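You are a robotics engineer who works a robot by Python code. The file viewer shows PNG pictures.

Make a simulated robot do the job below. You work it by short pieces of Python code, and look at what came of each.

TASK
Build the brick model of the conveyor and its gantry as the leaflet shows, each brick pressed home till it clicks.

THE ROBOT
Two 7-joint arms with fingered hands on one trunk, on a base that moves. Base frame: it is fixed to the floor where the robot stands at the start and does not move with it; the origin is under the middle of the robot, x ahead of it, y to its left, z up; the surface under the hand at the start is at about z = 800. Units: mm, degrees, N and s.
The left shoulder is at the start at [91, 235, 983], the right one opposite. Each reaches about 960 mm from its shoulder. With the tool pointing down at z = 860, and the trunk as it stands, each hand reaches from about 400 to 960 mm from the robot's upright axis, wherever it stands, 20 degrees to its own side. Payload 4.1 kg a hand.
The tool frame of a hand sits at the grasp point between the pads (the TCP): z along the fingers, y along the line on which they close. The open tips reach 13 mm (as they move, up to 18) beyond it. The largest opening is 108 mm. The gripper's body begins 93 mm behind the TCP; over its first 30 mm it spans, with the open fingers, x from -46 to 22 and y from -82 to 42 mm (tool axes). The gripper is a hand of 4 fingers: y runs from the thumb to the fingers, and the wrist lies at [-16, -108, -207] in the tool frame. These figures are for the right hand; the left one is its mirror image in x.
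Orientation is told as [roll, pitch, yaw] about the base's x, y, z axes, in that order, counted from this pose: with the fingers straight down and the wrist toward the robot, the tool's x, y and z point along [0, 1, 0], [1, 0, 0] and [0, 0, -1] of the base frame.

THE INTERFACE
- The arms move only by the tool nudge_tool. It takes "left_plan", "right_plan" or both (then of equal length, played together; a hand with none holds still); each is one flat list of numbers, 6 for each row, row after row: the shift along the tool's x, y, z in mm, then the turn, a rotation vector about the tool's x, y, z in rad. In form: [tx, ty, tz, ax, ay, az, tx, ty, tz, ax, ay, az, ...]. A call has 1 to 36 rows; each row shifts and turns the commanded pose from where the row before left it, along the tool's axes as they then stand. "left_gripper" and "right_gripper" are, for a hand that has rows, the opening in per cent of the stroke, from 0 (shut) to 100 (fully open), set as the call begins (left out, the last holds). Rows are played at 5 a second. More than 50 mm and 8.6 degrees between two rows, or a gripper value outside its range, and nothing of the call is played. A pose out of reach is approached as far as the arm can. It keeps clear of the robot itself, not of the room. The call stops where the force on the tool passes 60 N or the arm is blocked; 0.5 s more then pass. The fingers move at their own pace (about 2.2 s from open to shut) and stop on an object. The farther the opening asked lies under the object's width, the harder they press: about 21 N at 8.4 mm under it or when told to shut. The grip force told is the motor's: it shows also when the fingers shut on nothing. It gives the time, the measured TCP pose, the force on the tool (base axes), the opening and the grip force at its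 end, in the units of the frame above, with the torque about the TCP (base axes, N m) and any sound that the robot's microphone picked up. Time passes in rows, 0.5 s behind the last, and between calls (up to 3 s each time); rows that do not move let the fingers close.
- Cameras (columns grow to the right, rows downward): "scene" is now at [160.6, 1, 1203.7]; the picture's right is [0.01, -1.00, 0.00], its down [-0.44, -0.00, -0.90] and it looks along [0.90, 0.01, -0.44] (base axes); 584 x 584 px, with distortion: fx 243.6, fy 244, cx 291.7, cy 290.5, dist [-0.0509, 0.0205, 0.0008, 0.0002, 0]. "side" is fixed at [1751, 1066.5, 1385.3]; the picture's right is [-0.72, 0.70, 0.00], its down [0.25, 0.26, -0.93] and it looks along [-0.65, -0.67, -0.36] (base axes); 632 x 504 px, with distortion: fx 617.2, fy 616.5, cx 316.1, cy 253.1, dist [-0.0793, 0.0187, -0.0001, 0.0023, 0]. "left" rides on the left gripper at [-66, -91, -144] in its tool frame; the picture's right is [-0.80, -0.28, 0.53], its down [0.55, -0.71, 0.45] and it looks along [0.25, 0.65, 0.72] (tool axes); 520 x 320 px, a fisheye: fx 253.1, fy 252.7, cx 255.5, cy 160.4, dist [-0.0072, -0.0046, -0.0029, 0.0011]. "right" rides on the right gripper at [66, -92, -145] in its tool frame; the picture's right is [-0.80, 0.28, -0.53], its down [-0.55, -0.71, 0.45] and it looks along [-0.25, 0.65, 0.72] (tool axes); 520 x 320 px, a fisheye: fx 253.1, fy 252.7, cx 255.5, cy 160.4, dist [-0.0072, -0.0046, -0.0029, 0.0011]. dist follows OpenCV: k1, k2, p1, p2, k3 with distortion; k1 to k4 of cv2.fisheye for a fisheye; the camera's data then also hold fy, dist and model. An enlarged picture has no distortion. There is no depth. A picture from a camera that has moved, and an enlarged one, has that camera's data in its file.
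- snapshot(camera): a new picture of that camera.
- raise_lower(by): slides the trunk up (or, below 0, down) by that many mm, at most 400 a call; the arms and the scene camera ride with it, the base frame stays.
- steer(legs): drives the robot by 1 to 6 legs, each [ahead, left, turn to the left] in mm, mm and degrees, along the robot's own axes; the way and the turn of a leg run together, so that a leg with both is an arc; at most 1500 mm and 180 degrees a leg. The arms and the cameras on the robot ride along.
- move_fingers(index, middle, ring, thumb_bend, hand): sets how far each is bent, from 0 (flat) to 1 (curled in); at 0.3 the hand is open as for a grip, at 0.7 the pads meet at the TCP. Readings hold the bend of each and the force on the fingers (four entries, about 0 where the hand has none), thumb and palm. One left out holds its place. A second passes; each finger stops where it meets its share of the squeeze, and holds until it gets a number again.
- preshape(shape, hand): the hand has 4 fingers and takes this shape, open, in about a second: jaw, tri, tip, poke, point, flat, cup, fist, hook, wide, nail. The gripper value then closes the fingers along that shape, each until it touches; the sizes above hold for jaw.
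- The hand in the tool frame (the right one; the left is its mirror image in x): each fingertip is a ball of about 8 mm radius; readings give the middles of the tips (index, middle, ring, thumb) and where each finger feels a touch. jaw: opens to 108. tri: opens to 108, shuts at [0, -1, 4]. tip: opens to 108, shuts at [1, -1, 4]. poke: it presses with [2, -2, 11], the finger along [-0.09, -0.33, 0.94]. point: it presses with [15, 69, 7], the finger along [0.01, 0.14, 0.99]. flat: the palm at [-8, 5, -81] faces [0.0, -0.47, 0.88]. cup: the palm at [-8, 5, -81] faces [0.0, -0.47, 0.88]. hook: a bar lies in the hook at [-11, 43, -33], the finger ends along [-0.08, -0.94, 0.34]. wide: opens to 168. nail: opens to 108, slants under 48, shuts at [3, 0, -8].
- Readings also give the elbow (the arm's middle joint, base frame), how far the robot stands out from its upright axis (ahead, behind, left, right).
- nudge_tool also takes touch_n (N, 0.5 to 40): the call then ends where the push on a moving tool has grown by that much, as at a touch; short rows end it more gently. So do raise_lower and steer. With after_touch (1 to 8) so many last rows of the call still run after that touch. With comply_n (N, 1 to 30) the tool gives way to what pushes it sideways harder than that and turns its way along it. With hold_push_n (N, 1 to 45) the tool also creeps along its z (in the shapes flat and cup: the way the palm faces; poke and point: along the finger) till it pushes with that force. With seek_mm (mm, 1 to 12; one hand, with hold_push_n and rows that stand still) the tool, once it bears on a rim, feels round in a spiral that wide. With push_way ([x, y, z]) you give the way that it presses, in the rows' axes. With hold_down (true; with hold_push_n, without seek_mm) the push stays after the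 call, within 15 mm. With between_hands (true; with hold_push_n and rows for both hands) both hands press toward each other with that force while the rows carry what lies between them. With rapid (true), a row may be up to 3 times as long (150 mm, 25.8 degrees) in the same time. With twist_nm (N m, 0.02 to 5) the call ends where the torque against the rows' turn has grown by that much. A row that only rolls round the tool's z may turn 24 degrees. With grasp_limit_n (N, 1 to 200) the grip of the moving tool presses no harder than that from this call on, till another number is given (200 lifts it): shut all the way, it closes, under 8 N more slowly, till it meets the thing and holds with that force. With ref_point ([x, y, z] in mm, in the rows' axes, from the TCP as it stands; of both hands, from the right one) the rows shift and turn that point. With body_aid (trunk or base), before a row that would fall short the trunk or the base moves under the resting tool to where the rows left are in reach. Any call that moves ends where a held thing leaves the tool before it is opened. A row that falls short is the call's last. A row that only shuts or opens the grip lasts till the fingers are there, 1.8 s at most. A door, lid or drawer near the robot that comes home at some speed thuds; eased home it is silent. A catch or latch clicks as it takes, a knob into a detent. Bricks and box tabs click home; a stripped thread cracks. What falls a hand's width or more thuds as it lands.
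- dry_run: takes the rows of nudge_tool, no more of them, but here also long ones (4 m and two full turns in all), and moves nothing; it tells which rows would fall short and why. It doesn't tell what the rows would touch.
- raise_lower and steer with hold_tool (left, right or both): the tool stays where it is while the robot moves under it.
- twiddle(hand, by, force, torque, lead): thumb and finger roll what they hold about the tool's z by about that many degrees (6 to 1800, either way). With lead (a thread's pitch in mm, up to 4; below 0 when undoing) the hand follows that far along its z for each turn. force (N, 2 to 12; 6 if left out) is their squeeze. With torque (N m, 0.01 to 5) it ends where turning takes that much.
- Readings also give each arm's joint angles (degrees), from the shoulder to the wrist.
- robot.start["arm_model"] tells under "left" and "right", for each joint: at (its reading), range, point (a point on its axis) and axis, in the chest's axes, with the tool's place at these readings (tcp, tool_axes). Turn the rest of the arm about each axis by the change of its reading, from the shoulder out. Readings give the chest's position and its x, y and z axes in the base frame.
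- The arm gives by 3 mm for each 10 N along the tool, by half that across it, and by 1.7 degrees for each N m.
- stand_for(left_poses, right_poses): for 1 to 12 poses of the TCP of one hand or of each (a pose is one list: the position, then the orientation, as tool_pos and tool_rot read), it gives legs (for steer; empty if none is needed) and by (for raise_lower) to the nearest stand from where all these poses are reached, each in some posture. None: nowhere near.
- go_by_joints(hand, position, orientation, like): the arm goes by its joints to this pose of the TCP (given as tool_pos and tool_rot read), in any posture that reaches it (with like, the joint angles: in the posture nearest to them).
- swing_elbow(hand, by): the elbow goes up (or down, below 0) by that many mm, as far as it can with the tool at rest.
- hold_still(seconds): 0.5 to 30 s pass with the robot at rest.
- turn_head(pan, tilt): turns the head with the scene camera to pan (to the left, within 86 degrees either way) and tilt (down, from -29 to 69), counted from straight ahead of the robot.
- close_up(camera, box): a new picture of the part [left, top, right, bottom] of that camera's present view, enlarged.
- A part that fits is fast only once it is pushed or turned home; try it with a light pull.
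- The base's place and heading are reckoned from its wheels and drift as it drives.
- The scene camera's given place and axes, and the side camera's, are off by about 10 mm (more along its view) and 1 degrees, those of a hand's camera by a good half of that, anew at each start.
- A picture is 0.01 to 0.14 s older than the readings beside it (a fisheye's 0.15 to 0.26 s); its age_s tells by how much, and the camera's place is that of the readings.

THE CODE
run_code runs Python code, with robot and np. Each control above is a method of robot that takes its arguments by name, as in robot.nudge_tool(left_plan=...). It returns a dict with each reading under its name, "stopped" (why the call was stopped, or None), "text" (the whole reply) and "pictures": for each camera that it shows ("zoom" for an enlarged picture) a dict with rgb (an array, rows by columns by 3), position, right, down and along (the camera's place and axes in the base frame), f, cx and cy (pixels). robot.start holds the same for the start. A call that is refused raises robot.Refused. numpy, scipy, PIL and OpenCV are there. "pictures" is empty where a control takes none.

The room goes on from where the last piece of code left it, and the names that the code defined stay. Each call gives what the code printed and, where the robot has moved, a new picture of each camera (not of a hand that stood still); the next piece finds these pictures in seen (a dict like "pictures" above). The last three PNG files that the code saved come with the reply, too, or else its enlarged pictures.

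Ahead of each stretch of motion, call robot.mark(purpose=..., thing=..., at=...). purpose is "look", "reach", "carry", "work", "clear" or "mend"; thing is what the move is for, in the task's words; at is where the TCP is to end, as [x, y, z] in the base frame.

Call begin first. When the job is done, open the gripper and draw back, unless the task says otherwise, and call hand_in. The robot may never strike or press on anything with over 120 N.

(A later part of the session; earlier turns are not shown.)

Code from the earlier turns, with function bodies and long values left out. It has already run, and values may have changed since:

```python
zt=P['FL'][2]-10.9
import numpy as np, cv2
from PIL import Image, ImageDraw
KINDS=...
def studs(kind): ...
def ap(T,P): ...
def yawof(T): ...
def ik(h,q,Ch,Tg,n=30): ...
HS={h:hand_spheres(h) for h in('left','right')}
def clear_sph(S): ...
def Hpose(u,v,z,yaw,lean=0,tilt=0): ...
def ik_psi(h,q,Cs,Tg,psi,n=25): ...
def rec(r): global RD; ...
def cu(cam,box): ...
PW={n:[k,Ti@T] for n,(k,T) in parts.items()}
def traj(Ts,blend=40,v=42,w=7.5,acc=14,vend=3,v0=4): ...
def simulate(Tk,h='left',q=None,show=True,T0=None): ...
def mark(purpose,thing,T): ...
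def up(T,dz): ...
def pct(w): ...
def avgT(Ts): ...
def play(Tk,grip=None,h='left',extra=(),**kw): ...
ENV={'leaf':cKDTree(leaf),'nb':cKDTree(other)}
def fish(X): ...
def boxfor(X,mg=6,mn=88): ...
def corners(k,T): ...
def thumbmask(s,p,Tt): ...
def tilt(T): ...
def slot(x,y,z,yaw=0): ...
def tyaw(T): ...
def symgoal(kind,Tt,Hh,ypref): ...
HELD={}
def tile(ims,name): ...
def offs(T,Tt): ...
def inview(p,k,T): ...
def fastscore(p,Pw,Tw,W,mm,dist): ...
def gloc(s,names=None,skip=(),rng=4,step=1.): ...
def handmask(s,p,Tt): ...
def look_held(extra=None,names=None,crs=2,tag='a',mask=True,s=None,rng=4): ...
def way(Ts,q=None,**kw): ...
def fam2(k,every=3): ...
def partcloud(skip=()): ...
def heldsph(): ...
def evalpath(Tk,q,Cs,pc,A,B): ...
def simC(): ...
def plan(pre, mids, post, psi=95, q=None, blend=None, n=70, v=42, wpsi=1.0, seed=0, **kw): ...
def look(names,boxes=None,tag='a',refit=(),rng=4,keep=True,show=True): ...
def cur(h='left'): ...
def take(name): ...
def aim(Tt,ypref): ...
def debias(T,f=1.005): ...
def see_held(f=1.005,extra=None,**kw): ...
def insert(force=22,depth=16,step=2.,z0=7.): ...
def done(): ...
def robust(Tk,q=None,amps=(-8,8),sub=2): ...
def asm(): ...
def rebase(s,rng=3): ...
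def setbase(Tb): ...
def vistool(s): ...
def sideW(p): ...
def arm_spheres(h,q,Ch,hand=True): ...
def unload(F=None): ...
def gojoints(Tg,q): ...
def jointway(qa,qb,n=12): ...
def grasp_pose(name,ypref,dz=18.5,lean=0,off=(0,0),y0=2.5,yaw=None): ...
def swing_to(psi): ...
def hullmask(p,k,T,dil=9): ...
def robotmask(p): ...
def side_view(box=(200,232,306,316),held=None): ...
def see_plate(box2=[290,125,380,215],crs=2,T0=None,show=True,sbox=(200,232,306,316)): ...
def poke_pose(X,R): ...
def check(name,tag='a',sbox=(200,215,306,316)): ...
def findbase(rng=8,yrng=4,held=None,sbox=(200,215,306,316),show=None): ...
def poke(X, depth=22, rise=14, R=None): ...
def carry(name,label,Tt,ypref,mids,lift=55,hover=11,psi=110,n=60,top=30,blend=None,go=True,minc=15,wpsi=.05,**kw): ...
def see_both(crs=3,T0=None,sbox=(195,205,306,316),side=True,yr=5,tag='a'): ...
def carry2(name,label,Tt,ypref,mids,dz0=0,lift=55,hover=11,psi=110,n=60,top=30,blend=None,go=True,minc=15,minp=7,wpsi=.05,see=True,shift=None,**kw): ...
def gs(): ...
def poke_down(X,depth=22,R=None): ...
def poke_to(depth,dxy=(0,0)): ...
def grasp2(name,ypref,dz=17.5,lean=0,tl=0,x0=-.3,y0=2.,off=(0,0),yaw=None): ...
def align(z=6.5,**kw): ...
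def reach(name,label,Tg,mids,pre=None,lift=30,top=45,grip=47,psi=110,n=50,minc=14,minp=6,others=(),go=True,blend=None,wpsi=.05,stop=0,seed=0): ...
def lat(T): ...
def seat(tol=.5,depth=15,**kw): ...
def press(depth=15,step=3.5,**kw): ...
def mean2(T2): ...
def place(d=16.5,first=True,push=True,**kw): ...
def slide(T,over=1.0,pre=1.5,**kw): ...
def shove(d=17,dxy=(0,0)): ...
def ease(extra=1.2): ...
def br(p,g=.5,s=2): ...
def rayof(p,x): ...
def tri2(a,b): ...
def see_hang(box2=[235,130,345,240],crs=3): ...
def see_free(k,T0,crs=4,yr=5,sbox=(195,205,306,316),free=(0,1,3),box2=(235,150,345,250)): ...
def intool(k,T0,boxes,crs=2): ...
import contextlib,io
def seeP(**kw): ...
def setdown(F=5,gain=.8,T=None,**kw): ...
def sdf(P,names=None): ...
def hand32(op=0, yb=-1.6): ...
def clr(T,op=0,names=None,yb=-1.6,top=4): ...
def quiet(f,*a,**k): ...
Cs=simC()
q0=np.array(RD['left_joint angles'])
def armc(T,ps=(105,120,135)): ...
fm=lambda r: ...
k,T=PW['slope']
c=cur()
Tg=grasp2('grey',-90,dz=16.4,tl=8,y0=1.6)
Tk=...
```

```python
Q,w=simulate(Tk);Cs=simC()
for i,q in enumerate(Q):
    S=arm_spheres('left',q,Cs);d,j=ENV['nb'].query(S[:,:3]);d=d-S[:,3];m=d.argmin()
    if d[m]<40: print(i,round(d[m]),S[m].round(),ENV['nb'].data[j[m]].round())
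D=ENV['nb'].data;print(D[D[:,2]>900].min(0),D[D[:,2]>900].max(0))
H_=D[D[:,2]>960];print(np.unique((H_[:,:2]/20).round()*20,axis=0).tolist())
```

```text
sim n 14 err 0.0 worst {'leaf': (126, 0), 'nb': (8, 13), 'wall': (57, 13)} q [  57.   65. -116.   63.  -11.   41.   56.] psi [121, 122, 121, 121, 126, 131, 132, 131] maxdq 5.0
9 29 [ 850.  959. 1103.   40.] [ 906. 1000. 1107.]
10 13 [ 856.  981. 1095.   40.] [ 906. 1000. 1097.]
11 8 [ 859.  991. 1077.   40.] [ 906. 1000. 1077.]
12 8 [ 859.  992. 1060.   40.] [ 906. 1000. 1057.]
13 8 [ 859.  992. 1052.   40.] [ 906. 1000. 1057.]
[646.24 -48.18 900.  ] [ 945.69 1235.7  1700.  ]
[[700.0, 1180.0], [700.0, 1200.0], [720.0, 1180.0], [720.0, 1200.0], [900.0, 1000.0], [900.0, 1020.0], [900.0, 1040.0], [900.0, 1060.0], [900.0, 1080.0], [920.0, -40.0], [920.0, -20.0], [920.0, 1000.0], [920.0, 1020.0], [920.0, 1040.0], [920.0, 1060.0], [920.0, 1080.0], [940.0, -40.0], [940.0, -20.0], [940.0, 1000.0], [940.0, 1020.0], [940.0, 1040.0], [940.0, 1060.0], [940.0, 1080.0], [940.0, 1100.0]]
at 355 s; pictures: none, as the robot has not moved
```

```python
c=cur();Tg=grasp2('grey',-90,dz=16.6,tl=8,lean=5,y0=1.6)
Tk=reach('grey','grey 2x2 brick',Tg,[[818,760,zt+120,-90,3,4]],pre=[c,up(c,3)],lift=40,top=52,stop=14,psi=125,n=30,blend=[14,80,24],grip=45)
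```

```text
grasp grey yaw -89.8 width 32 [841.09 916.14 817.38] z axis [ 0.09  0.14 -0.99]
plan n 14 x [ 0.2  0.   0.7  0.1  0.3 -0.3] clear {'leaf': 126, 'nb': 27, 'wall': 73, 'parts': 14} err 0.0 psi 130 J6max 34 dq 5 q [  55.   68. -113.   68.  -11.   34.   52.]
 robust (leaf,nb,wall,psi,J6) [(126, 27, 73, 133, 33), (126, 27, 73, 128, 35)]
t 360.2 stop None | tcp [839.02 915.8  835.2 ] rot [  5.3   7.9 -88.8] F [0.2, 0.7, -0.6] w 44.6 gf 0.0 | q [  54.3   68.3 -112.1   68.9  -11.3   33.4   51.6] psi 130 chest z 1367.8
[[-8.6, 30.3, 3.8], [9.7, 30.2, 4.3], [27.6, -7.1, -59.6], [3.2, -30.7, 3.2]] None
  refit grey [ 0.   -0.02] -0.26 [(0.5, 0.91)]
 loc (np.float64(0.49), [('grey', 0.52, 0.9)]) vis-est [0.82 3.   2.73] vis-read [ 2.89  3.34 -1.08]
 part in tool [-3.26  5.42 32.43] wanted [-0.8   0.16 16.43]
at 360 s; pictures: scene, left, side, 657_zoom.png
```

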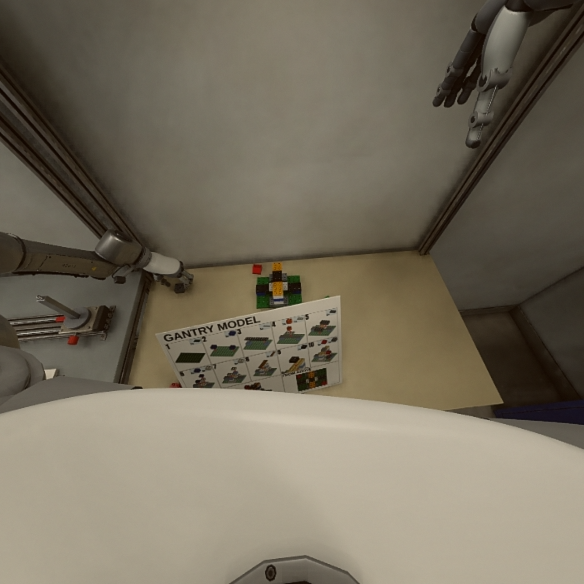

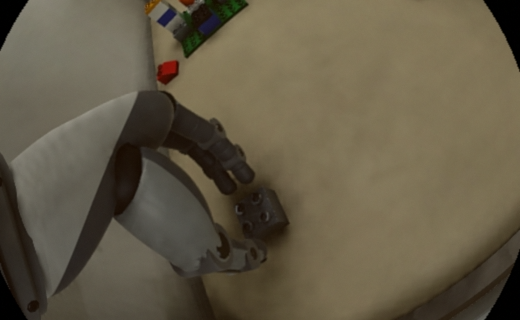

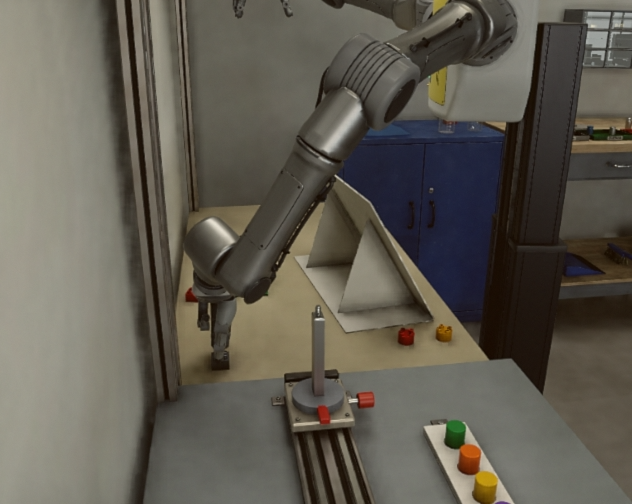

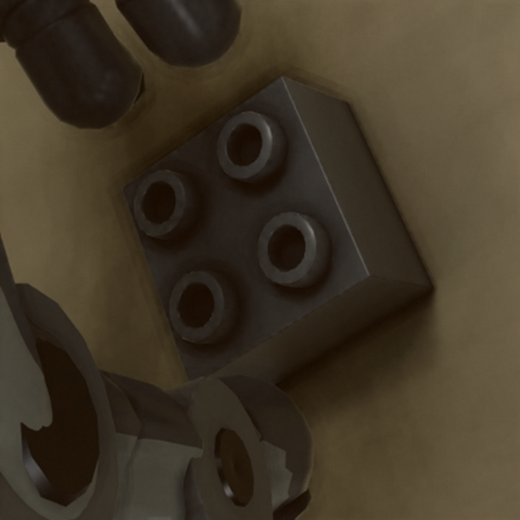

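```python
c=cur();Tg=grasp2('grey',-90,dz=16.6,tl=8,lean=5,y0=1.6);Tk=[avgT([c,up(Tg,9)]),up(Tg,7),up(Tg,2.5),Tg,Tg];r=play(Tk)
look(None,boxes=[boxfor(corners(*PW['grey']))],refit=['grey'],show=False)
print('tips',(ap(cur(),np.array(RD['left_fingertips']))[:,2]-zt).round(1),(np.linalg.inv(cur())@PW['grey'][1])[:3,3])
```

```text
grasp grey yaw -90.1 width 32 [841.08 916.13 817.38] z axis [ 0.09  0.14 -0.99]
t 361.6 stop None | tcp [837.5  911.54 818.1 ] rot [  5.1   8.3 -89.8] F [0.4, 0.4, -0.9] w 44.6 gf 0.0 | q [  53.1   66.2 -111.9   66.7  -11.1   33.5   50.6] psi 130 chest z 1367.8
   !! off by [-3.58 -4.59  0.72]
  refit grey [ 0.   -0.01] -0.13 [(0.6, 0.92)]
 loc (np.float64(0.49), [('grey', 0.62, 0.92)]) vis-est [0.94 0.51 1.4 ] vis-read [ 3.14  2.81 -0.1 ]
tips [ 8.   9.2 79.1 18.5] [-0.47 -1.41 17.33]
at 362 s; pictures: scene, left, side, 660_zoom.png
```

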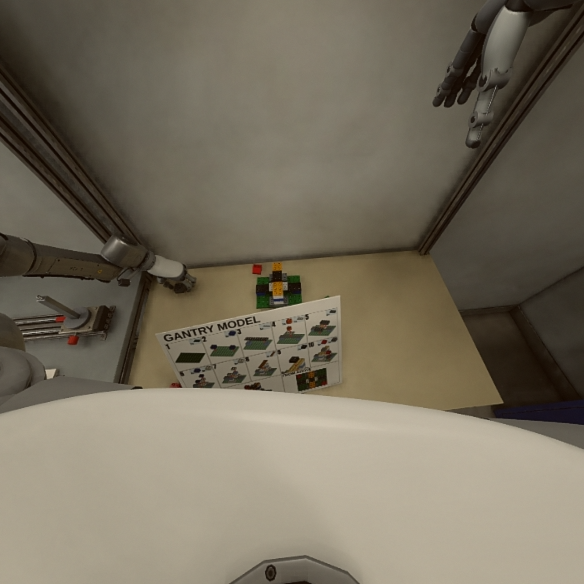

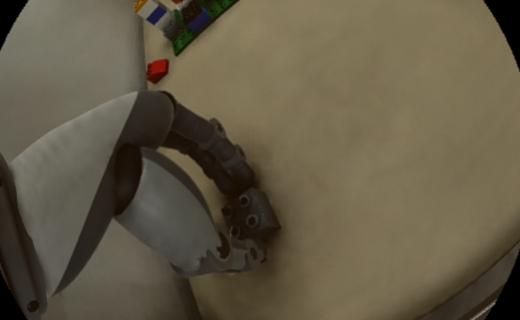

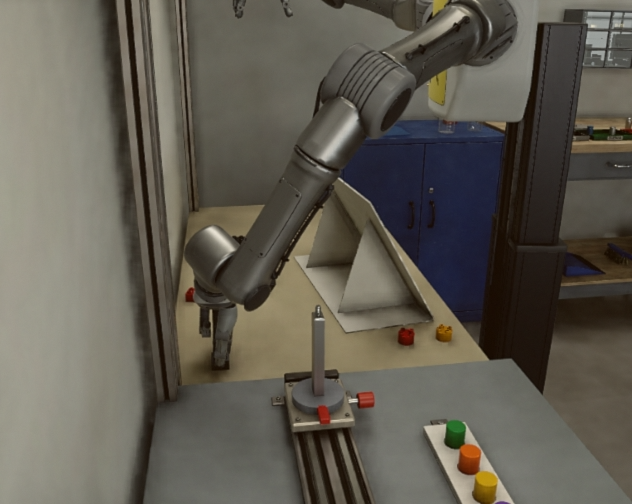

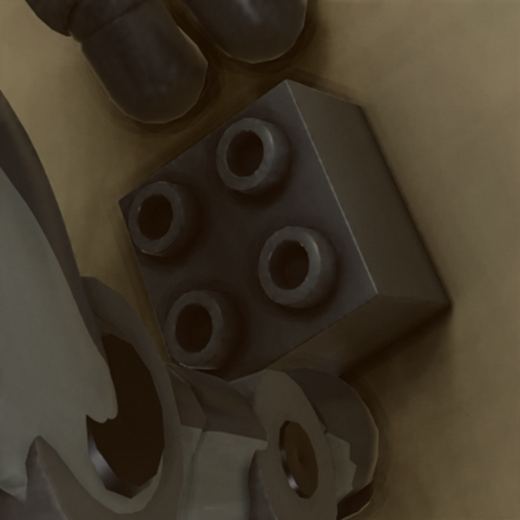

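```python
c=cur();r=play([up(c,-.3),up(c,-.7)]+[up(c,-1.)]*4,grip=0);print(r['left_fingertips'],r.get('left_touch'),r['left_finger forces'])
Hh=intool('b22',PW['grey'][1],[boxfor(corners(*PW['grey']))],crs=2)
print('contacts in brick',ap(np.linalg.inv(Hh),np.array([t for t in r['left_touch'] if t])).round(1).tolist())
```

```text
t 363.9 stop None | tcp [837.02 912.92 818.5 ] rot [  5.    8.3 -89.8] F [0.2, -0.1, 1.5] w 25.2 gf 20.8 | q [  53.    66.1 -111.8   66.6  -11.    33.6   50.5] psi 130 chest z 1367.8
[[-8.9, 19.9, 3.9], [8.6, 21.4, 3.7], [26.4, -6.2, -70.1], [1.0, -21.3, 3.0]] [[-9.1, 15.4, 5.3], [9.2, 15.5, 4.2], None, [0.8, -15.9, 2.2]] [11.0, 8.7, 0.0, 0.0, 19.8, 0.1]
0.45 [(0.59, 0.9)] in tool [-0.79  0.74 14.94] normal [ 0.1  -0.12 -0.99]
contacts in brick [[8.8, 15.8, 7.0], [-9.3, 15.8, 9.9], [0.1, -15.0, 14.7]]
at 364 s; pictures: scene, left, side, 663_zoom.png
```

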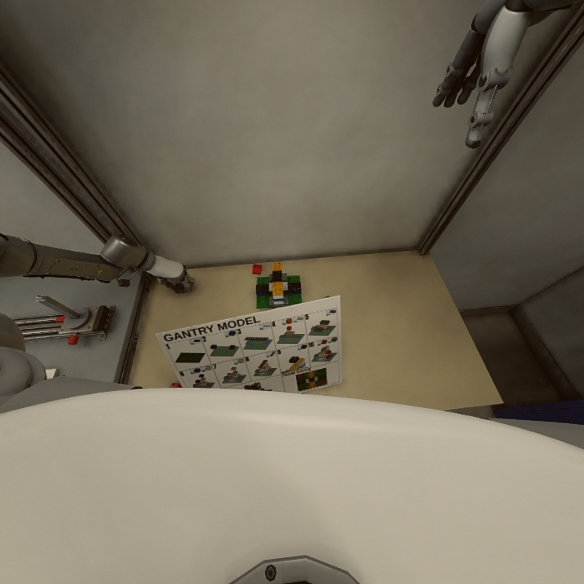

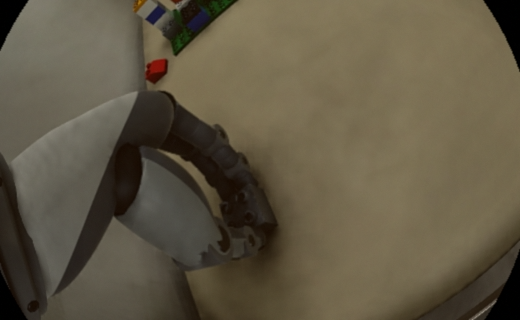

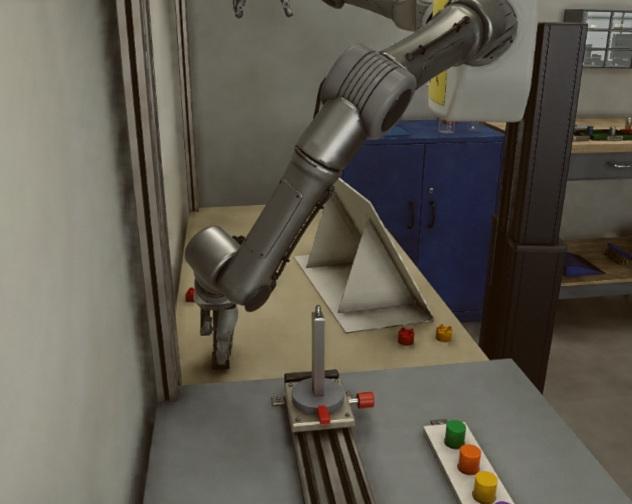

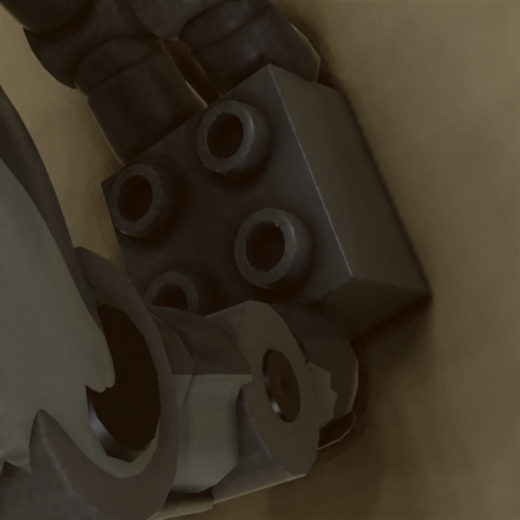

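```python
PW.pop('grey');HELD.clear();HELD.update(name='grey',kind='b22',H=Hh,label='grey 2x2 brick');Tp=aim(slot(64,-48,6.4),-92);c=cur();EX=PW['base'][1][:3,0].copy();print(EX,Tp[:3,3],tyaw(Tp))
def outw(T,dx,dz=0,dy=0):
    Q=up(T,dz);Q[:3,3]+=PW['base'][1][:3,0]*dx+PW['base'][1][:3,1]*dy;return Q
def pathclr(Tk,op=0,yb=-1.6):
    out=[]
    for i in range(len(Tk)):
        for T in ([avgT([Tk[i-1],Tk[i]])] if i else [])+[Tk[i]]:
            h=clr(T,op,top=1,yb=yb)[0][0];b=1e3
            if HELD.get('kind'):
                k=HELD['kind'];P=ap(T@HELD['H'],np.array([[x,y,0] for x in(-15,0,15) for y in(-15,0,15)],float));b=sdf(P)[0].min()
            out.append((round(float(h[2])),round(float(b))))
    return out
Tk=traj([c,up(c,70),Hpose(765,690,zt+140,-91,5,7),outw(Tp,10,118),outw(Tp,8,40),outw(Tp,6,13)],blend=[35,80,34,14]);Q,w=simulate(Tk);m=robust(Tk);pcl=pathclr(Tk);print(pcl)
if m>15 and min(min(x) for x in pcl[3:])>=5:
    mark('carry','grey 2x2 brick',Tp);r=play(Tk+[Tk[-1]]);print(r.get('left_touch'),r['left_finger forces'])
    T2=see_both();print(lat(T2),lat(HELD['both']),HELD['H'][:3,2]);print(fm(clr(HELD['goal']@np.linalg.inv(HELD['H']),0,asm(),yb=-.6)))
```

```text
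[-0.04 -1.    0.  ] [746.63 492.49 822.42] -90.47874321242746
sim n 18 err 0.0 worst {'leaf': (48, 13), 'nb': (28, 1), 'wall': (74, 1)} q [  80.   29. -132.   89.  -18.   -7.   97.] psi [130, 129, 130, 132, 134, 129, 128] maxdq 7.0
 robust (leaf,nb,wall,psi,J6) [(48, 27, 74, 126, -8), (48, 28, 74, 129, -5)]
[(220, 251), (222, 251), (225, 251), (225, 247), (227, 245), (216, 230), (205, 217), (192, 202), (177, 189), (163, 174), (149, 159), (136, 144), (124, 131), (113, 117), (104, 106), (94, 97), (78, 91), (62, 72), (46, 54), (32, 36), (24, 22), (23, 19), (25, 21), (33, 21), (36, 24), (34, 31), (38, 44), (29, 41), (24, 39), (19, 29), (17, 21), (14, 18), (12, 17), (11, 13), (9, 9)]
t 368.9 stop None | tcp [740.86 485.42 836.8 ] rot [  5.4   6.7 -90.8] F [0.5, 0.7, -0.3] w 25.3 gf 20.9 | q [  79.3   29.5 -131.6   89.9  -14.4   -7.1   92.9] psi 127 chest z 1367.9
   !! off by [-5.56 -1.08  1.38]
[[-10.0, 15.0, 4.6], [9.0, 16.3, 4.1], None, [1.1, -15.9, 2.4]] [10.3, 8.9, 0.1, 0.1, 19.1, 0.0]
 loc 0.48 [0.85, 0.66, 0.34, 0.72, 0.61, 0.85, 0.99, 0.97, 0.98, 0.87] vis-est [ 1.24 -1.15  1.52] vis-read [3.44 1.15 0.02]
 hand 0.5 [(0.48, 0.91)] ('offset', array([ 1.05,  6.38, 13.23]), 'rot', array([-0.84,  0.9 , -0.68]))
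 side (np.float64(0.42), [('base', 0.44, 0.72), ('blue2', 0.79, 0.7), ('blue4', 0.29, 0.77), ('blackP', 0.57, 0.67), ('whiteP', 0.62, 0.63), ('orange', 0.6, 0.56), ('greyL1', 0.37, 0.65), ('greyL2', 0.39, 0.77), ('white2', 0.38, 0.81), ('white4', 0.43, 0.73), ('blue1', 0.31, 0.84), ('blue3', 0.27, 0.88), ('white1', 0.52, 0.81), ('yellowP', 0.38, 0.67), ('black', 0.48, 0.67)])
 both [(0.5, 0.91)] ('offset', array([ 1.31,  6.17, 13.7 ]), 'rot', array([-0.85,  0.89, -0.68]))
 in tool [ 0.27  1.3  16.16]
[-1.28 -6.34 13.23] [-1.53 -6.12 13.7 ] [ 0.08 -0.1  -0.99]
[('thumb1', 'greyL2', 1.6), ('fin1', 'base', 2.1), ('thMP', 'white3', 2.4), ('thumb2', 'white3', 3.3)]
at 369 s; pictures: scene, left, side
```

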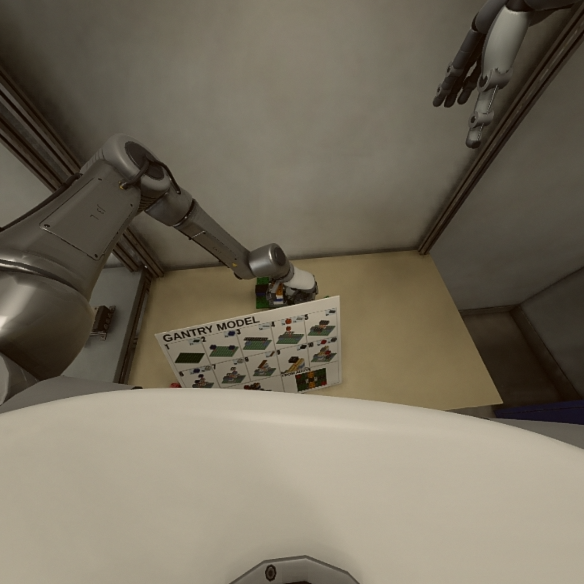

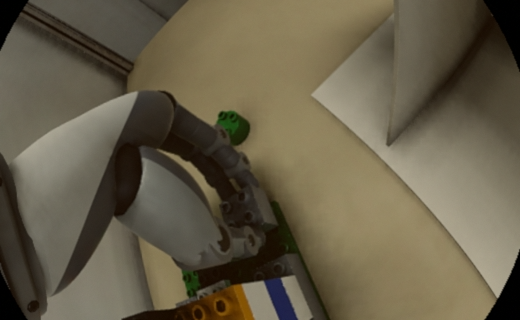

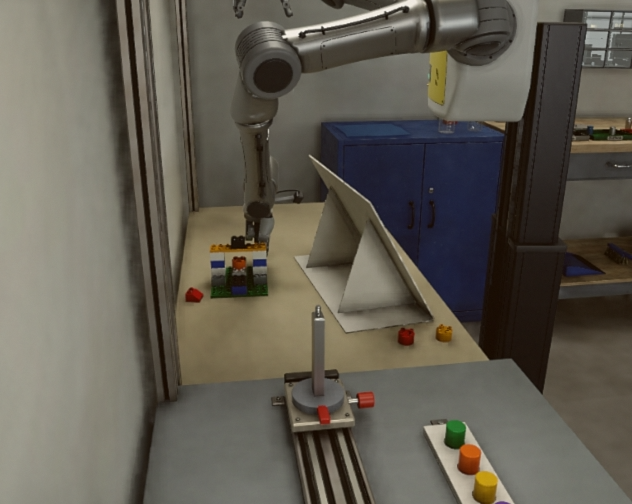

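View /workdir/runs/start0/a.png

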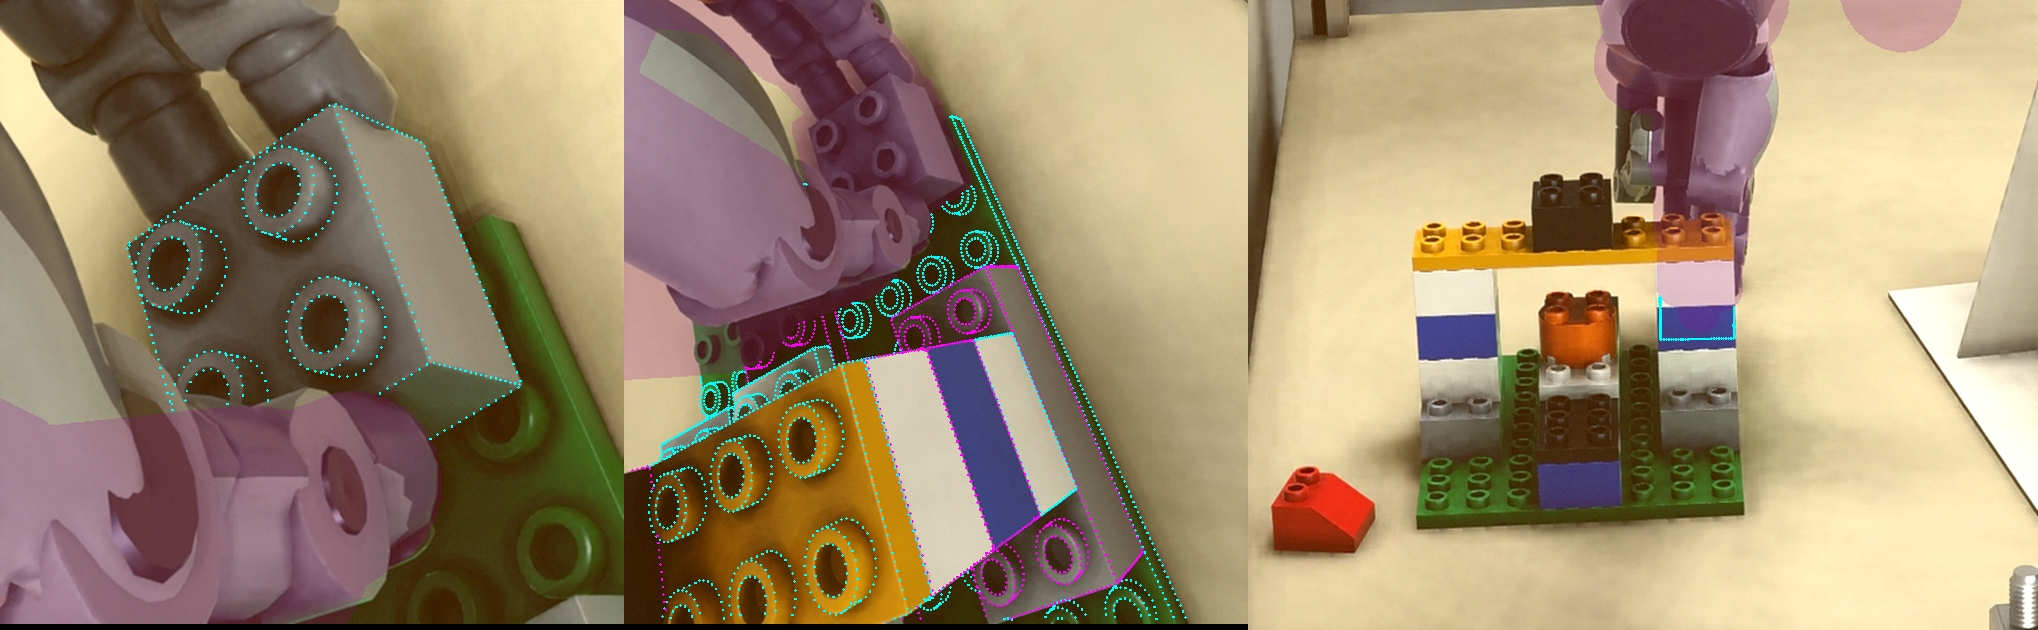

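```python
mean2(T2);Tp=HELD['goal']@np.linalg.inv(HELD['H']);c=cur()
r=play([avgT([c,up(Tp,10)]),up(Tp,9),up(Tp,7.5),up(Tp,6.3),up(Tp,6.3)]);T2=mean2(see_both());print(lat(T2),HELD['H'][:3,2])
sc=cu('scene',(262,272,322,322));Image.fromarray(br(sc,.5,1.5)).save('d.png')
```

```text
t 370.4 stop None | tcp [743.45 491.28 830.4 ] rot [  4.6   6.1 -89.9] F [0.7, -0.5, 0.0] w 25.3 gf 20.7 | q [  77.1   30.8 -130.1   88.9  -14.9   -6.1   92. ] psi 125 chest z 1367.9
 loc 0.51 [0.88, 0.95, 0.69, 0.75, 0.78, 0.94, 0.96, 0.92, 0.88] vis-est [ 0.31  0.35 -0.61] vis-read [ 2.83  2.07 -1.31]
 hand 0.49 [(0.57, 0.9)] ('offset', array([-0.51, -0.27,  5.37]), 'rot', array([-0.27,  0.15,  0.09]))
 side (np.float64(0.41), [('base', 0.44, 0.72), ('blue2', 0.78, 0.71), ('blue4', 0.31, 0.65), ('blackP', 0.56, 0.67), ('whiteP', 0.56, 0.62), ('orange', 0.57, 0.52), ('greyL1', 0.44, 0.64), ('greyL2', 0.35, 0.74), ('white2', 0.39, 0.77), ('white4', 0.44, 0.75), ('blue1', 0.32, 0.85), ('white1', 0.49, 0.8), ('yellowP', 0.36, 0.67), ('black', 0.54, 0.68)])
 both [(0.56, 0.9), (0.1, 0.96)] ('offset', array([-0.26, -0.48,  5.83]), 'rot', array([-0.27,  0.15,  0.09]))
 in tool [ 0.29  1.35 16.26]
[0.4  0.36 5.6 ] [ 0.08 -0.1  -0.99]
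at 370 s; pictures: scene, left, side, d.png
```

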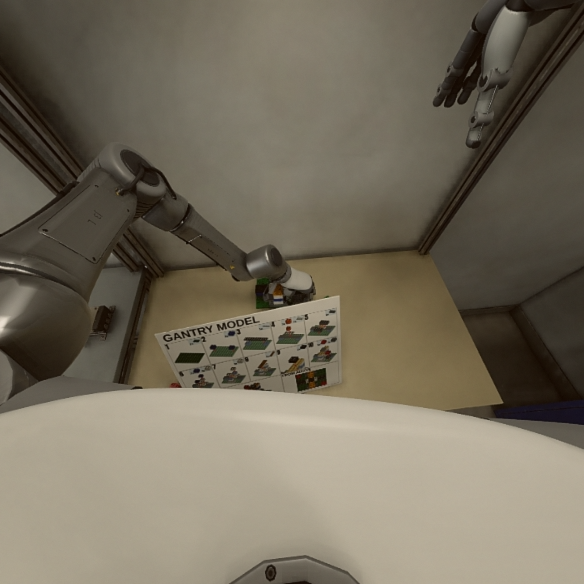

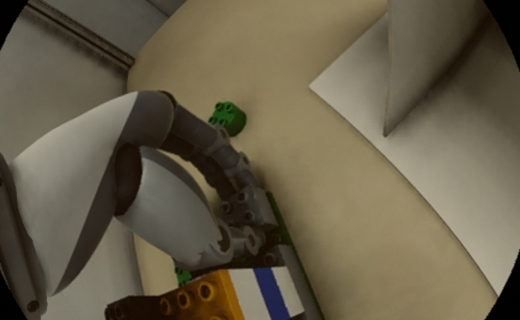

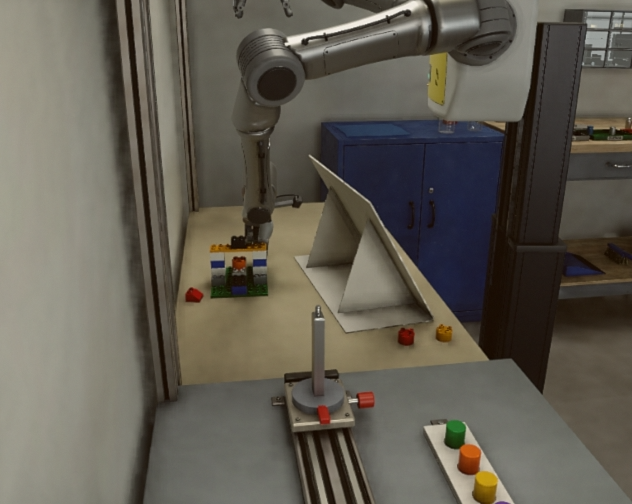

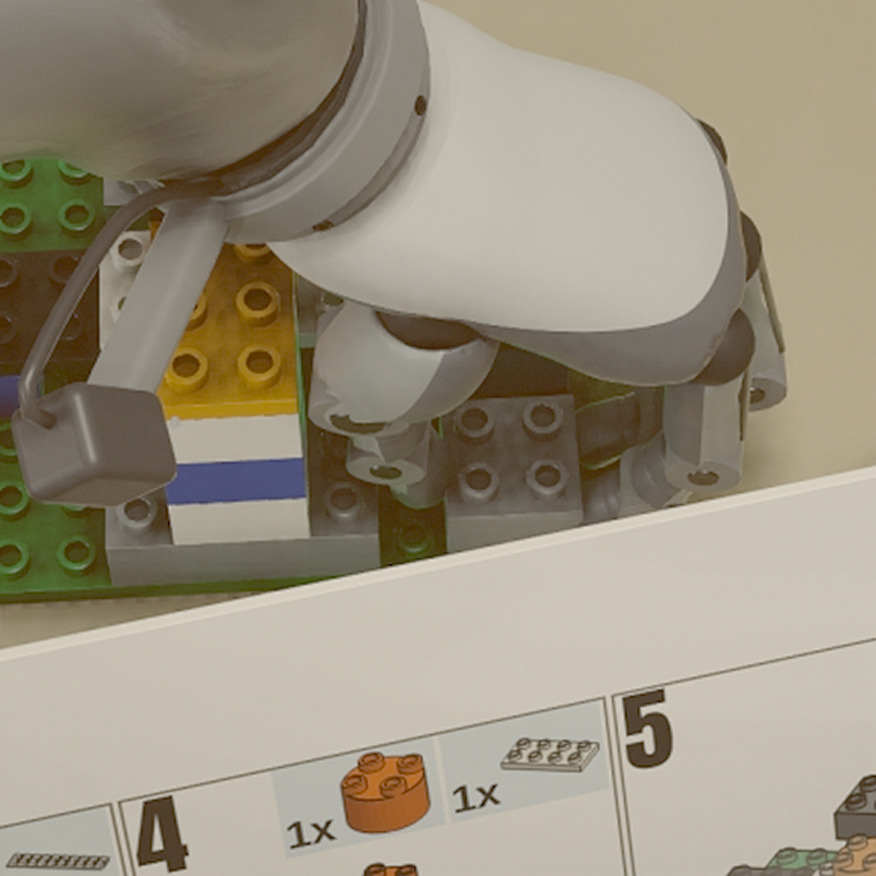

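```python
T2=mean2(setdown(gain=.6,crs=1.5));e=lat(T2);print(e)
if e[2]<3.65 and np.abs(e[:2]).max()<.7:
    r=shove(16.5);T2=see_both(crs=2);print(lat(T2),lat(HELD['both']))
```

```text
t 372.6 stop stopped in row 9 (left hand): the force on the tool changed by as much as was asked; the commanded pose now lies on the row's line, as far along as the tool got | tcp [743.31 490.45 827.  ] rot [  4.5   5.5 -89.9] F [-0.2, -0.6, 0.0] w 25.2 gf 21.4 | q [  76.1   31.  -129.3   88.3  -15.2   -5.8   91.4] psi 124 chest z 1367.8
   > stopped in row 9 (left hand): the force on the tool changed by as much as was asked; the commanded pose now lies on the row's line, as far along as the tool got
 loc 0.52 [0.86, 0.96, 0.73, 0.79, 0.92, 0.99, 0.88, 0.88] vis-est [0.49 0.11 0.38] vis-read [ 2.69  2.41 -1.12]
 hand 0.49 [(0.5, 0.92)] ('offset', array([-0.31,  0.26,  2.32]), 'rot', array([ 0.07,  0.47, -0.07]))
 side (np.float64(0.41), [('base', 0.43, 0.72), ('blue2', 0.8, 0.69), ('blue4', 0.34, 0.72), ('blackP', 0.56, 0.68), ('whiteP', 0.5, 0.65), ('orange', 0.55, 0.56), ('greyL1', 0.35, 0.6), ('greyL2', 0.38, 0.7), ('white2', 0.37, 0.77), ('white4', 0.35, 0.79), ('blue1', 0.3, 0.88), ('white1', 0.54, 0.82), ('yellowP', 0.37, 0.68), ('black', 0.53, 0.68)])
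 both [(0.54, 0.92), (0.22, 0.9)] ('offset', array([-0.19,  0.19,  2.55]), 'rot', array([ 0.11,  0.43, -0.12]))
 in tool [ 0.39  1.24 16.11]
[ 0.3  -0.27  2.32] [ 0.18 -0.2   2.55]
[ 0.24 -0.24  2.44]
t 374.1 stop None | tcp [743.49 488.98 820.5 ] rot [  4.7   5.5 -89.9] F [-0.6, 2.9, 26.0] w 26.7 gf 21.0 | q [  74.9   30.4 -128.7   86.5  -15.1   -5.2   90.7] psi 124 chest z 1369.4
   !! off by [-2.52 -3.88 11.12]
   > heard: click
[[-9.5, 18.3, 4.4], [10.2, 19.1, 1.8], [27.1, -5.2, -70.8], [0.9, -22.9, 3.2]] [11.9, 10.0, 0.1, 0.1, 27.7, 0.0]
 loc 0.52 [0.84, 0.94, 0.67, 0.76, 0.93, 0.98, 0.74, 0.84] vis-est [0.33 0.18 0.5 ] vis-read [ 2.53  2.48 -1.  ]
 hand 0.43 [(0.77, 0.86)] ('offset', array([-0.81,  0.76, -1.25]), 'rot', array([ 0.39,  0.02, -0.2 ]))
 side (np.float64(0.41), [('base', 0.44, 0.71), ('blue2', 0.76, 0.69), ('blue4', 0.28, 0.67), ('blackP', 0.51, 0.68), ('whiteP', 0.5, 0.64), ('orange', 0.56, 0.54), ('greyL1', 0.37, 0.63), ('greyL2', 0.33, 0.71), ('white2', 0.13, 0.65), ('white4', 0.41, 0.81), ('blue1', 0.35, 0.89), ('white1', 0.53, 0.82), ('yellowP', 0.36, 0.66), ('black', 0.47, 0.67)])
 both [(0.72, 0.86), (0.26, 0.93)] ('offset', array([-0.33,  0.3 , -0.48]), 'rot', array([ 0.22, -0.04, -0.14]))
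 in tool [ 1.04  0.03 13.45]
[ 0.78 -0.78 -1.25] [ 0.32 -0.31 -0.48]
at 374 s; pictures: scene, left, side
```

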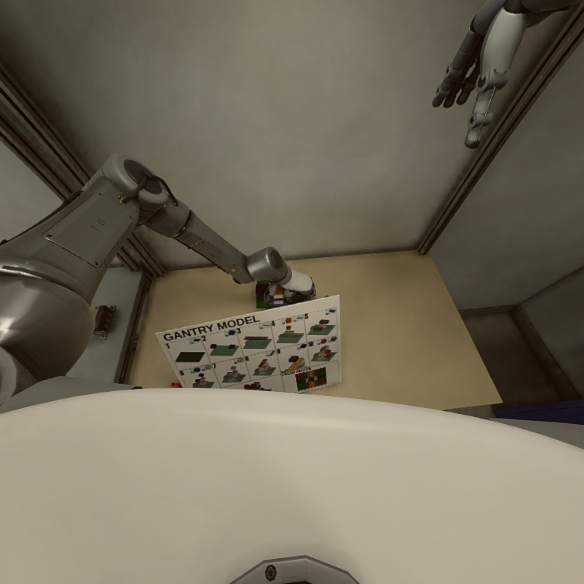

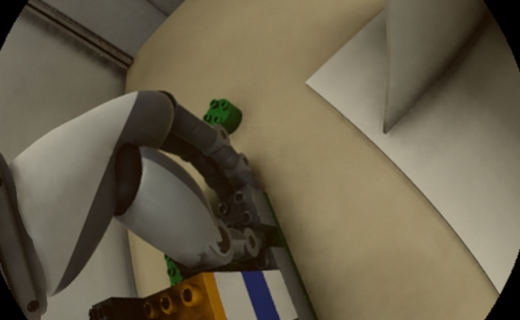

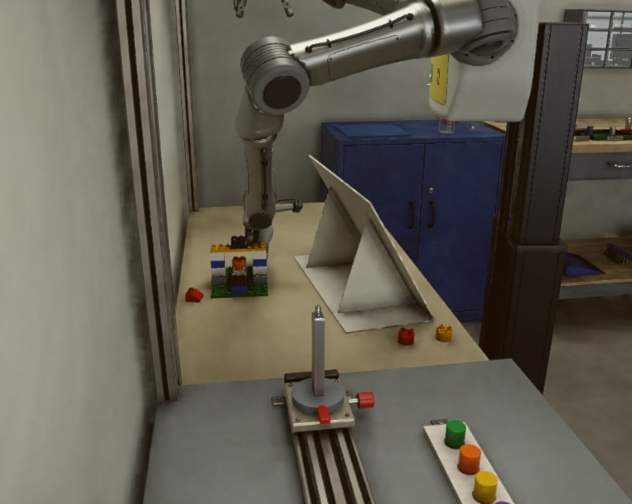

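```python
ease();done();findbase(sbox=(195,205,306,316));c=cur()
Tg=grasp2('slope',-103,dz=15.6,tl=6.5,lean=13,y0=1.2,off=(0,2.5))
pre=[c,outw(c,.8,3),outw(c,1.3,9),outw(c,2,16),outw(c,4,27)]
Tk=traj([pre[-1],outw(c,12,112),Hpose(835,585,zt+150,-97,10,6),up(Tg,85),up(Tg,20)],blend=[32,70,30],v0=11);Q,w=simulate(pre+Tk);m=robust(pre+Tk);pcl=pathclr(pre+Tk,op=4);print([x[0] for x in pcl])
if m>15 and min(x[0] for x in pcl[10:])>=4:
    mark('reach','red slope brick',Tg);r=play(pre+Tk+[Tk[-1]],grip=pct(35.5));print(r['left_fingertips'])
    findbase(sbox=(195,205,306,316));look(None,boxes=[boxfor(corners(*PW['slope'])),boxfor(corners(*PW['base']))],refit=['slope']);print(cur()[:3,3]-Tg[:3,3])
```

```text
t 375.0 stop None | tcp [744.71 491.07 822.7 ] rot [  4.6   5.5 -90. ] F [-0.8, -0.7, 2.0] w 25.2 gf 21.4 | q [  75.2   30.9 -128.7   87.6  -15.1   -5.6   90.6] psi 124 chest z 1368.6
 base shift [0.38 0.49 0.01] score 0.42
 grasp slope yaw -102.9 width 33 [900.19 631.03 816.36] z axis [ 0.24  0.06 -0.97]
sim n 17 err 0.0 worst {'leaf': (53, 6), 'nb': (125, 13), 'wall': (29, 16)} q [  67.   44. -115.   66.  -18.   22.   63.] psi [124, 125, 129, 130, 123, 119, 118] maxdq 8.0
 robust (leaf,nb,wall,psi,J6) [(53, 127, 29, 121, 21), (53, 123, 29, 116, 23)]
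[-4, -3, -2, -1, 0, 1, 3, 5, 8, 10, 12, 16, 22, 27, 33, 22, 18, 20, 21, 14, 16, 20, 25, 23, 27, 25, 25, 20, 17, 17, 10, 7, 4]
t 380.2 stop None | tcp [897.75 628.89 838.2 ] rot [  12.9    6.5 -101.6] F [0.6, -1.3, -0.5] w 35.0 gf 0.1 | q [  67.1   43.4 -116.4   66.6  -16.4   21.9   61.9] psi 119 chest z 1369.6
[[-9.9, 24.5, 4.5], [10.2, 24.8, 4.2], [27.4, -7.5, -60.0], [1.8, -25.8, 2.5]]
 base shift [ 7.3   0.19 -1.08] score 0.45
  refit slope [-0.04 -0.29] 0.09 [(0.67, 0.91), (0.23, 0.95)]
 loc (np.float64(0.46), [('slope', 1.18, 0.91), ('base', 0.34, 0.77), ('slope', 0.37, 0.87), ('blue2', 0.8, 0.61), ('blackP', 0.4, 0.71), ('whiteP', 0.38, 0.81), ('orange', 0.47, 0.57), ('greyL1', 0.35, 0.73), ('greyL2', 0.29, 0.83), ('white2', 0.27, 0.67), ('white4', 0.35, 0.8), ('blue1', 0.35, 0.86), ('blue3', 0.52, 0.87), ('white1', 0.33, 0.83), ('white3', 0.25, 0.73), ('yellowP', 0.38, 0.81), ('black', 0.34, 0.8), ('grey', 0.29, 0.75)]) vis-est [0.17 0.24 0.76] vis-read [ 2.61  2.39 -1.08]
[ 0.17  0.24 20.76]
at 380 s; pictures: scene, left, side, a.png
```

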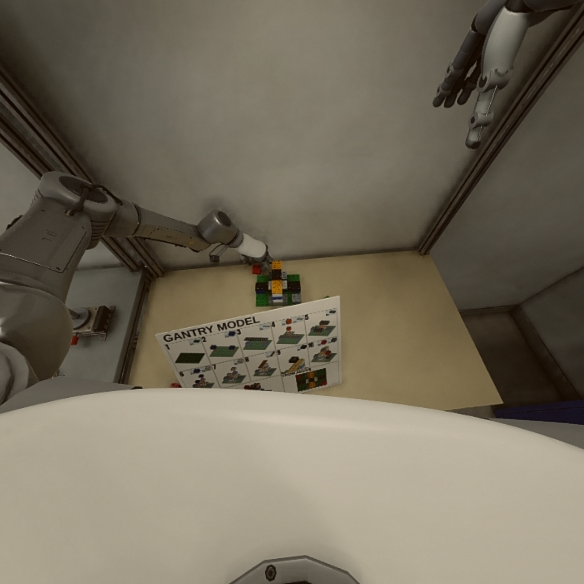

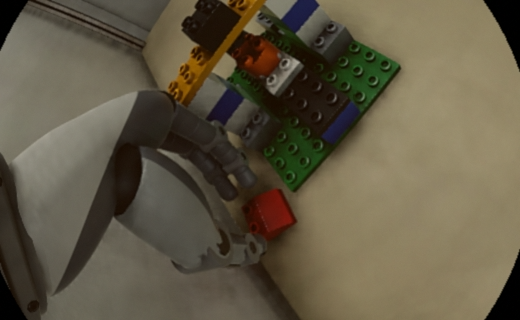

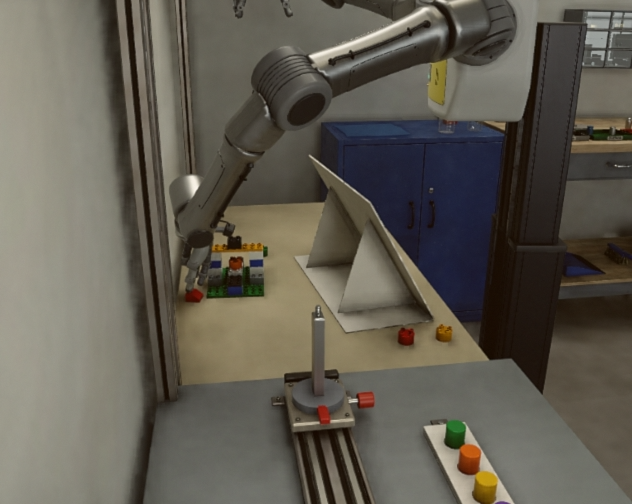

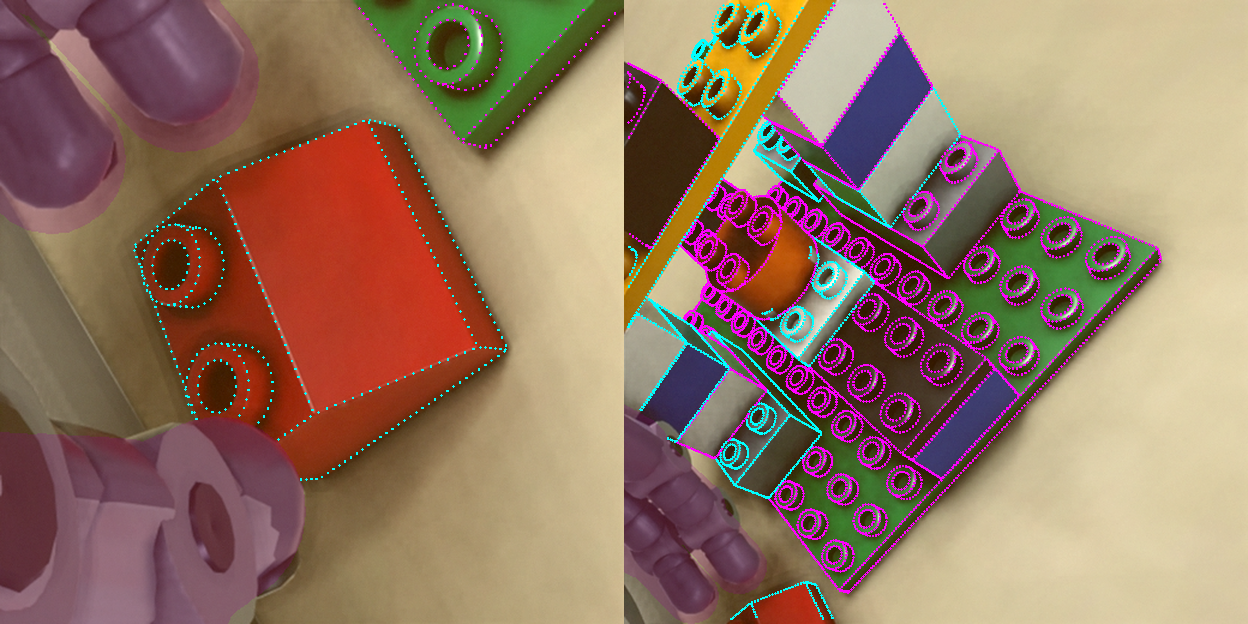

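```python
print(PW['base'][1][:2,3],yawof(PW['base'][1]))
Tg=grasp2('slope',-103,dz=15.6,tl=6.5,lean=13,y0=1.0,off=(0,2.5));cc=[fm(clr(up(Tg,z),7,asm(),top=2)) for z in(0,10,20)];print(cc)
if min(x[0][2] for x in cc)>2:
    r=play([up(Tg,z) for z in(20,18,14,9,4.5,1.5,0,0)],grip=pct(42))
    look(None,boxes=[boxfor(corners(*PW['slope'])),boxfor(corners(*PW['base']))],refit=['slope'],show=False)
    print('tips in slope',ap(np.linalg.inv(PW['slope'][1])@cur(),np.array(RD['left_fingertips'])).round(1).tolist())
```

```text
[805.25 556.47] -93.08265837676441
 grasp slope yaw -102.9 width 33 [900.2  630.94 816.38] z axis [ 0.24  0.06 -0.97]
[[('fin1', 'base', 6.7), ('fin2', 'greyL1', 7.1)], [('fin1', 'base', 11.0), ('fin1', 'greyL1', 11.2)], [('fin3', 'white1', 14.6), ('fin2', 'white1', 14.6)]]
t 381.9 stop None | tcp [896.4  627.32 818.7 ] rot [  12.8    5.9 -101.6] F [-0.4, 0.1, 2.7] w 41.0 gf 0.0 | q [  64.1   41.6 -114.6   63.   -15.4   23.    59.4] psi 117 chest z 1369.3
   !! off by [-3.8  -3.62  2.32]
  refit slope [-0.   -0.08] 0.08 [(0.77, 0.9), (0.38, 0.9)]
 loc (np.float64(0.45), [('slope', 0.8, 0.89), ('base', 0.36, 0.79), ('slope', 0.41, 0.9), ('blue2', 0.85, 0.62), ('blackP', 0.45, 0.75), ('whiteP', 0.45, 0.83), ('orange', 0.5, 0.59), ('greyL1', 0.34, 0.68), ('greyL2', 0.31, 0.85), ('white2', 0.27, 0.62), ('white4', 0.44, 0.81), ('blue1', 0.37, 0.94), ('blue3', 0.63, 0.89), ('white1', 0.36, 0.9), ('white3', 0.29, 0.85), ('yellowP', 0.27, 0.75), ('black', 0.28, 0.96), ('grey', 0.3, 0.76)]) vis-est [ 1.17 -0.44  0.22] vis-read [ 3.37  1.86 -1.28]
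tips in slope [[30.8, -7.1, 6.3], [31.9, 12.2, 11.7], [2.2, 14.6, 81.4], [-26.4, 2.7, 17.3]]
at 382 s; pictures: scene, left, side, 693_zoom.png, 694_zoom.png
```

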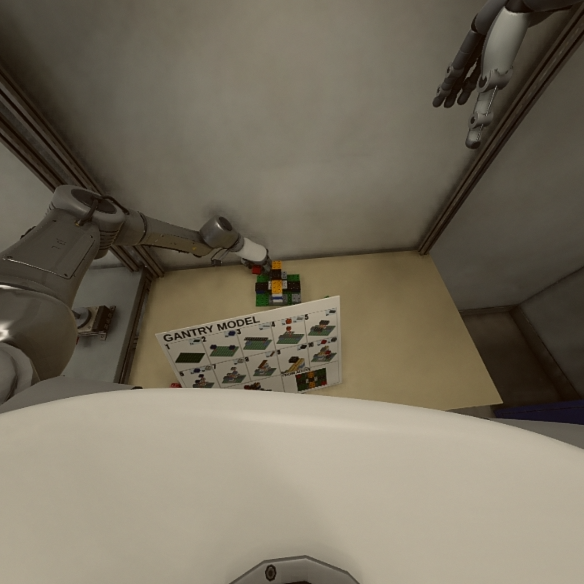

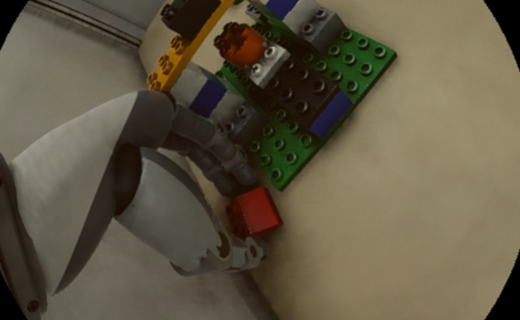

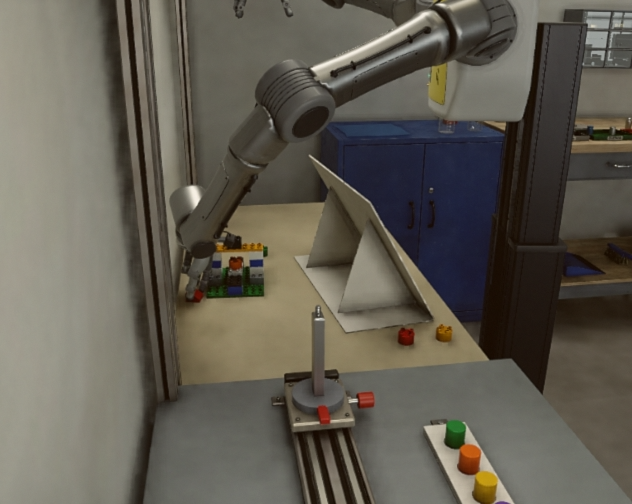

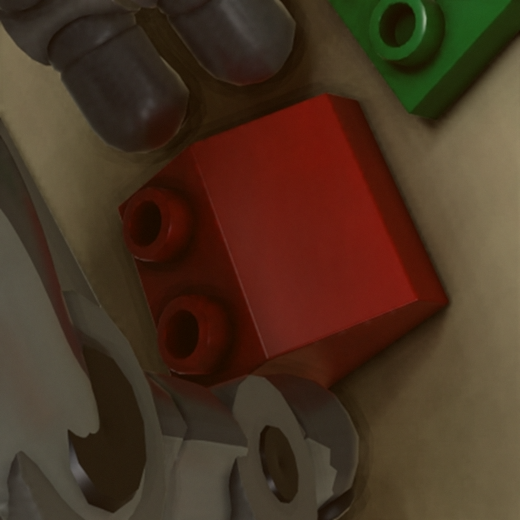

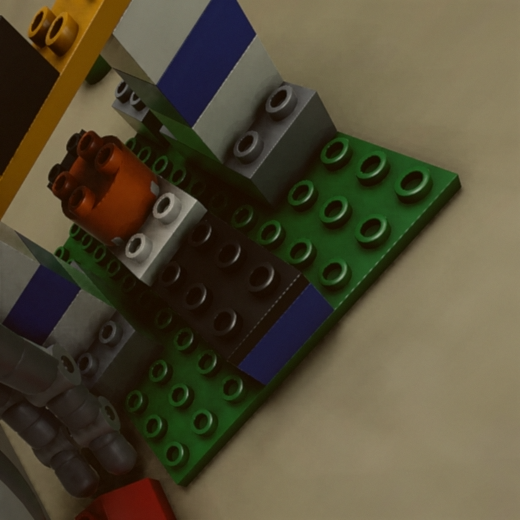

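```python
c=cur();r=play([c],grip=0);print(r['left_fingertips'],r.get('left_touch'),r['left_finger forces'])
Hh=intool('s22',PW['slope'][1],[boxfor(corners(*PW['slope']))],crs=3)
print('contacts in brick',ap(np.linalg.inv(Hh),np.array([t for t in r['left_touch'] if t])).round(1).tolist())
```

```text
t 383.0 stop None | tcp [898.16 627.09 817.4 ] rot [  12.9    6.1 -101.5] F [-0.2, -0.3, 2.5] w 30.1 gf 20.9 | q [  64.1   41.6 -114.6   63.   -15.5   22.9   59.4] psi 117 chest z 1369.4
[[-9.8, 21.7, 4.0], [8.7, 20.9, 4.0], [26.7, -8.5, -60.4], [1.2, -22.6, 2.7]] [[-10.0, 17.6, 5.3], [9.2, 15.5, 4.8], None, [1.7, -16.3, 2.4]] [4.5, 4.5, 0.0, 0.0, 8.3, 0.1]
0.48 [(0.63, 0.91)] in tool [-5.06  1.05 15.63] normal [ 0.24 -0.1  -0.97]
contacts in brick [[17.4, -7.1, 7.1], [15.7, 11.4, 12.4], [-15.8, 3.2, 16.2]]
at 383 s; pictures: scene, left, side, 697_zoom.png
```

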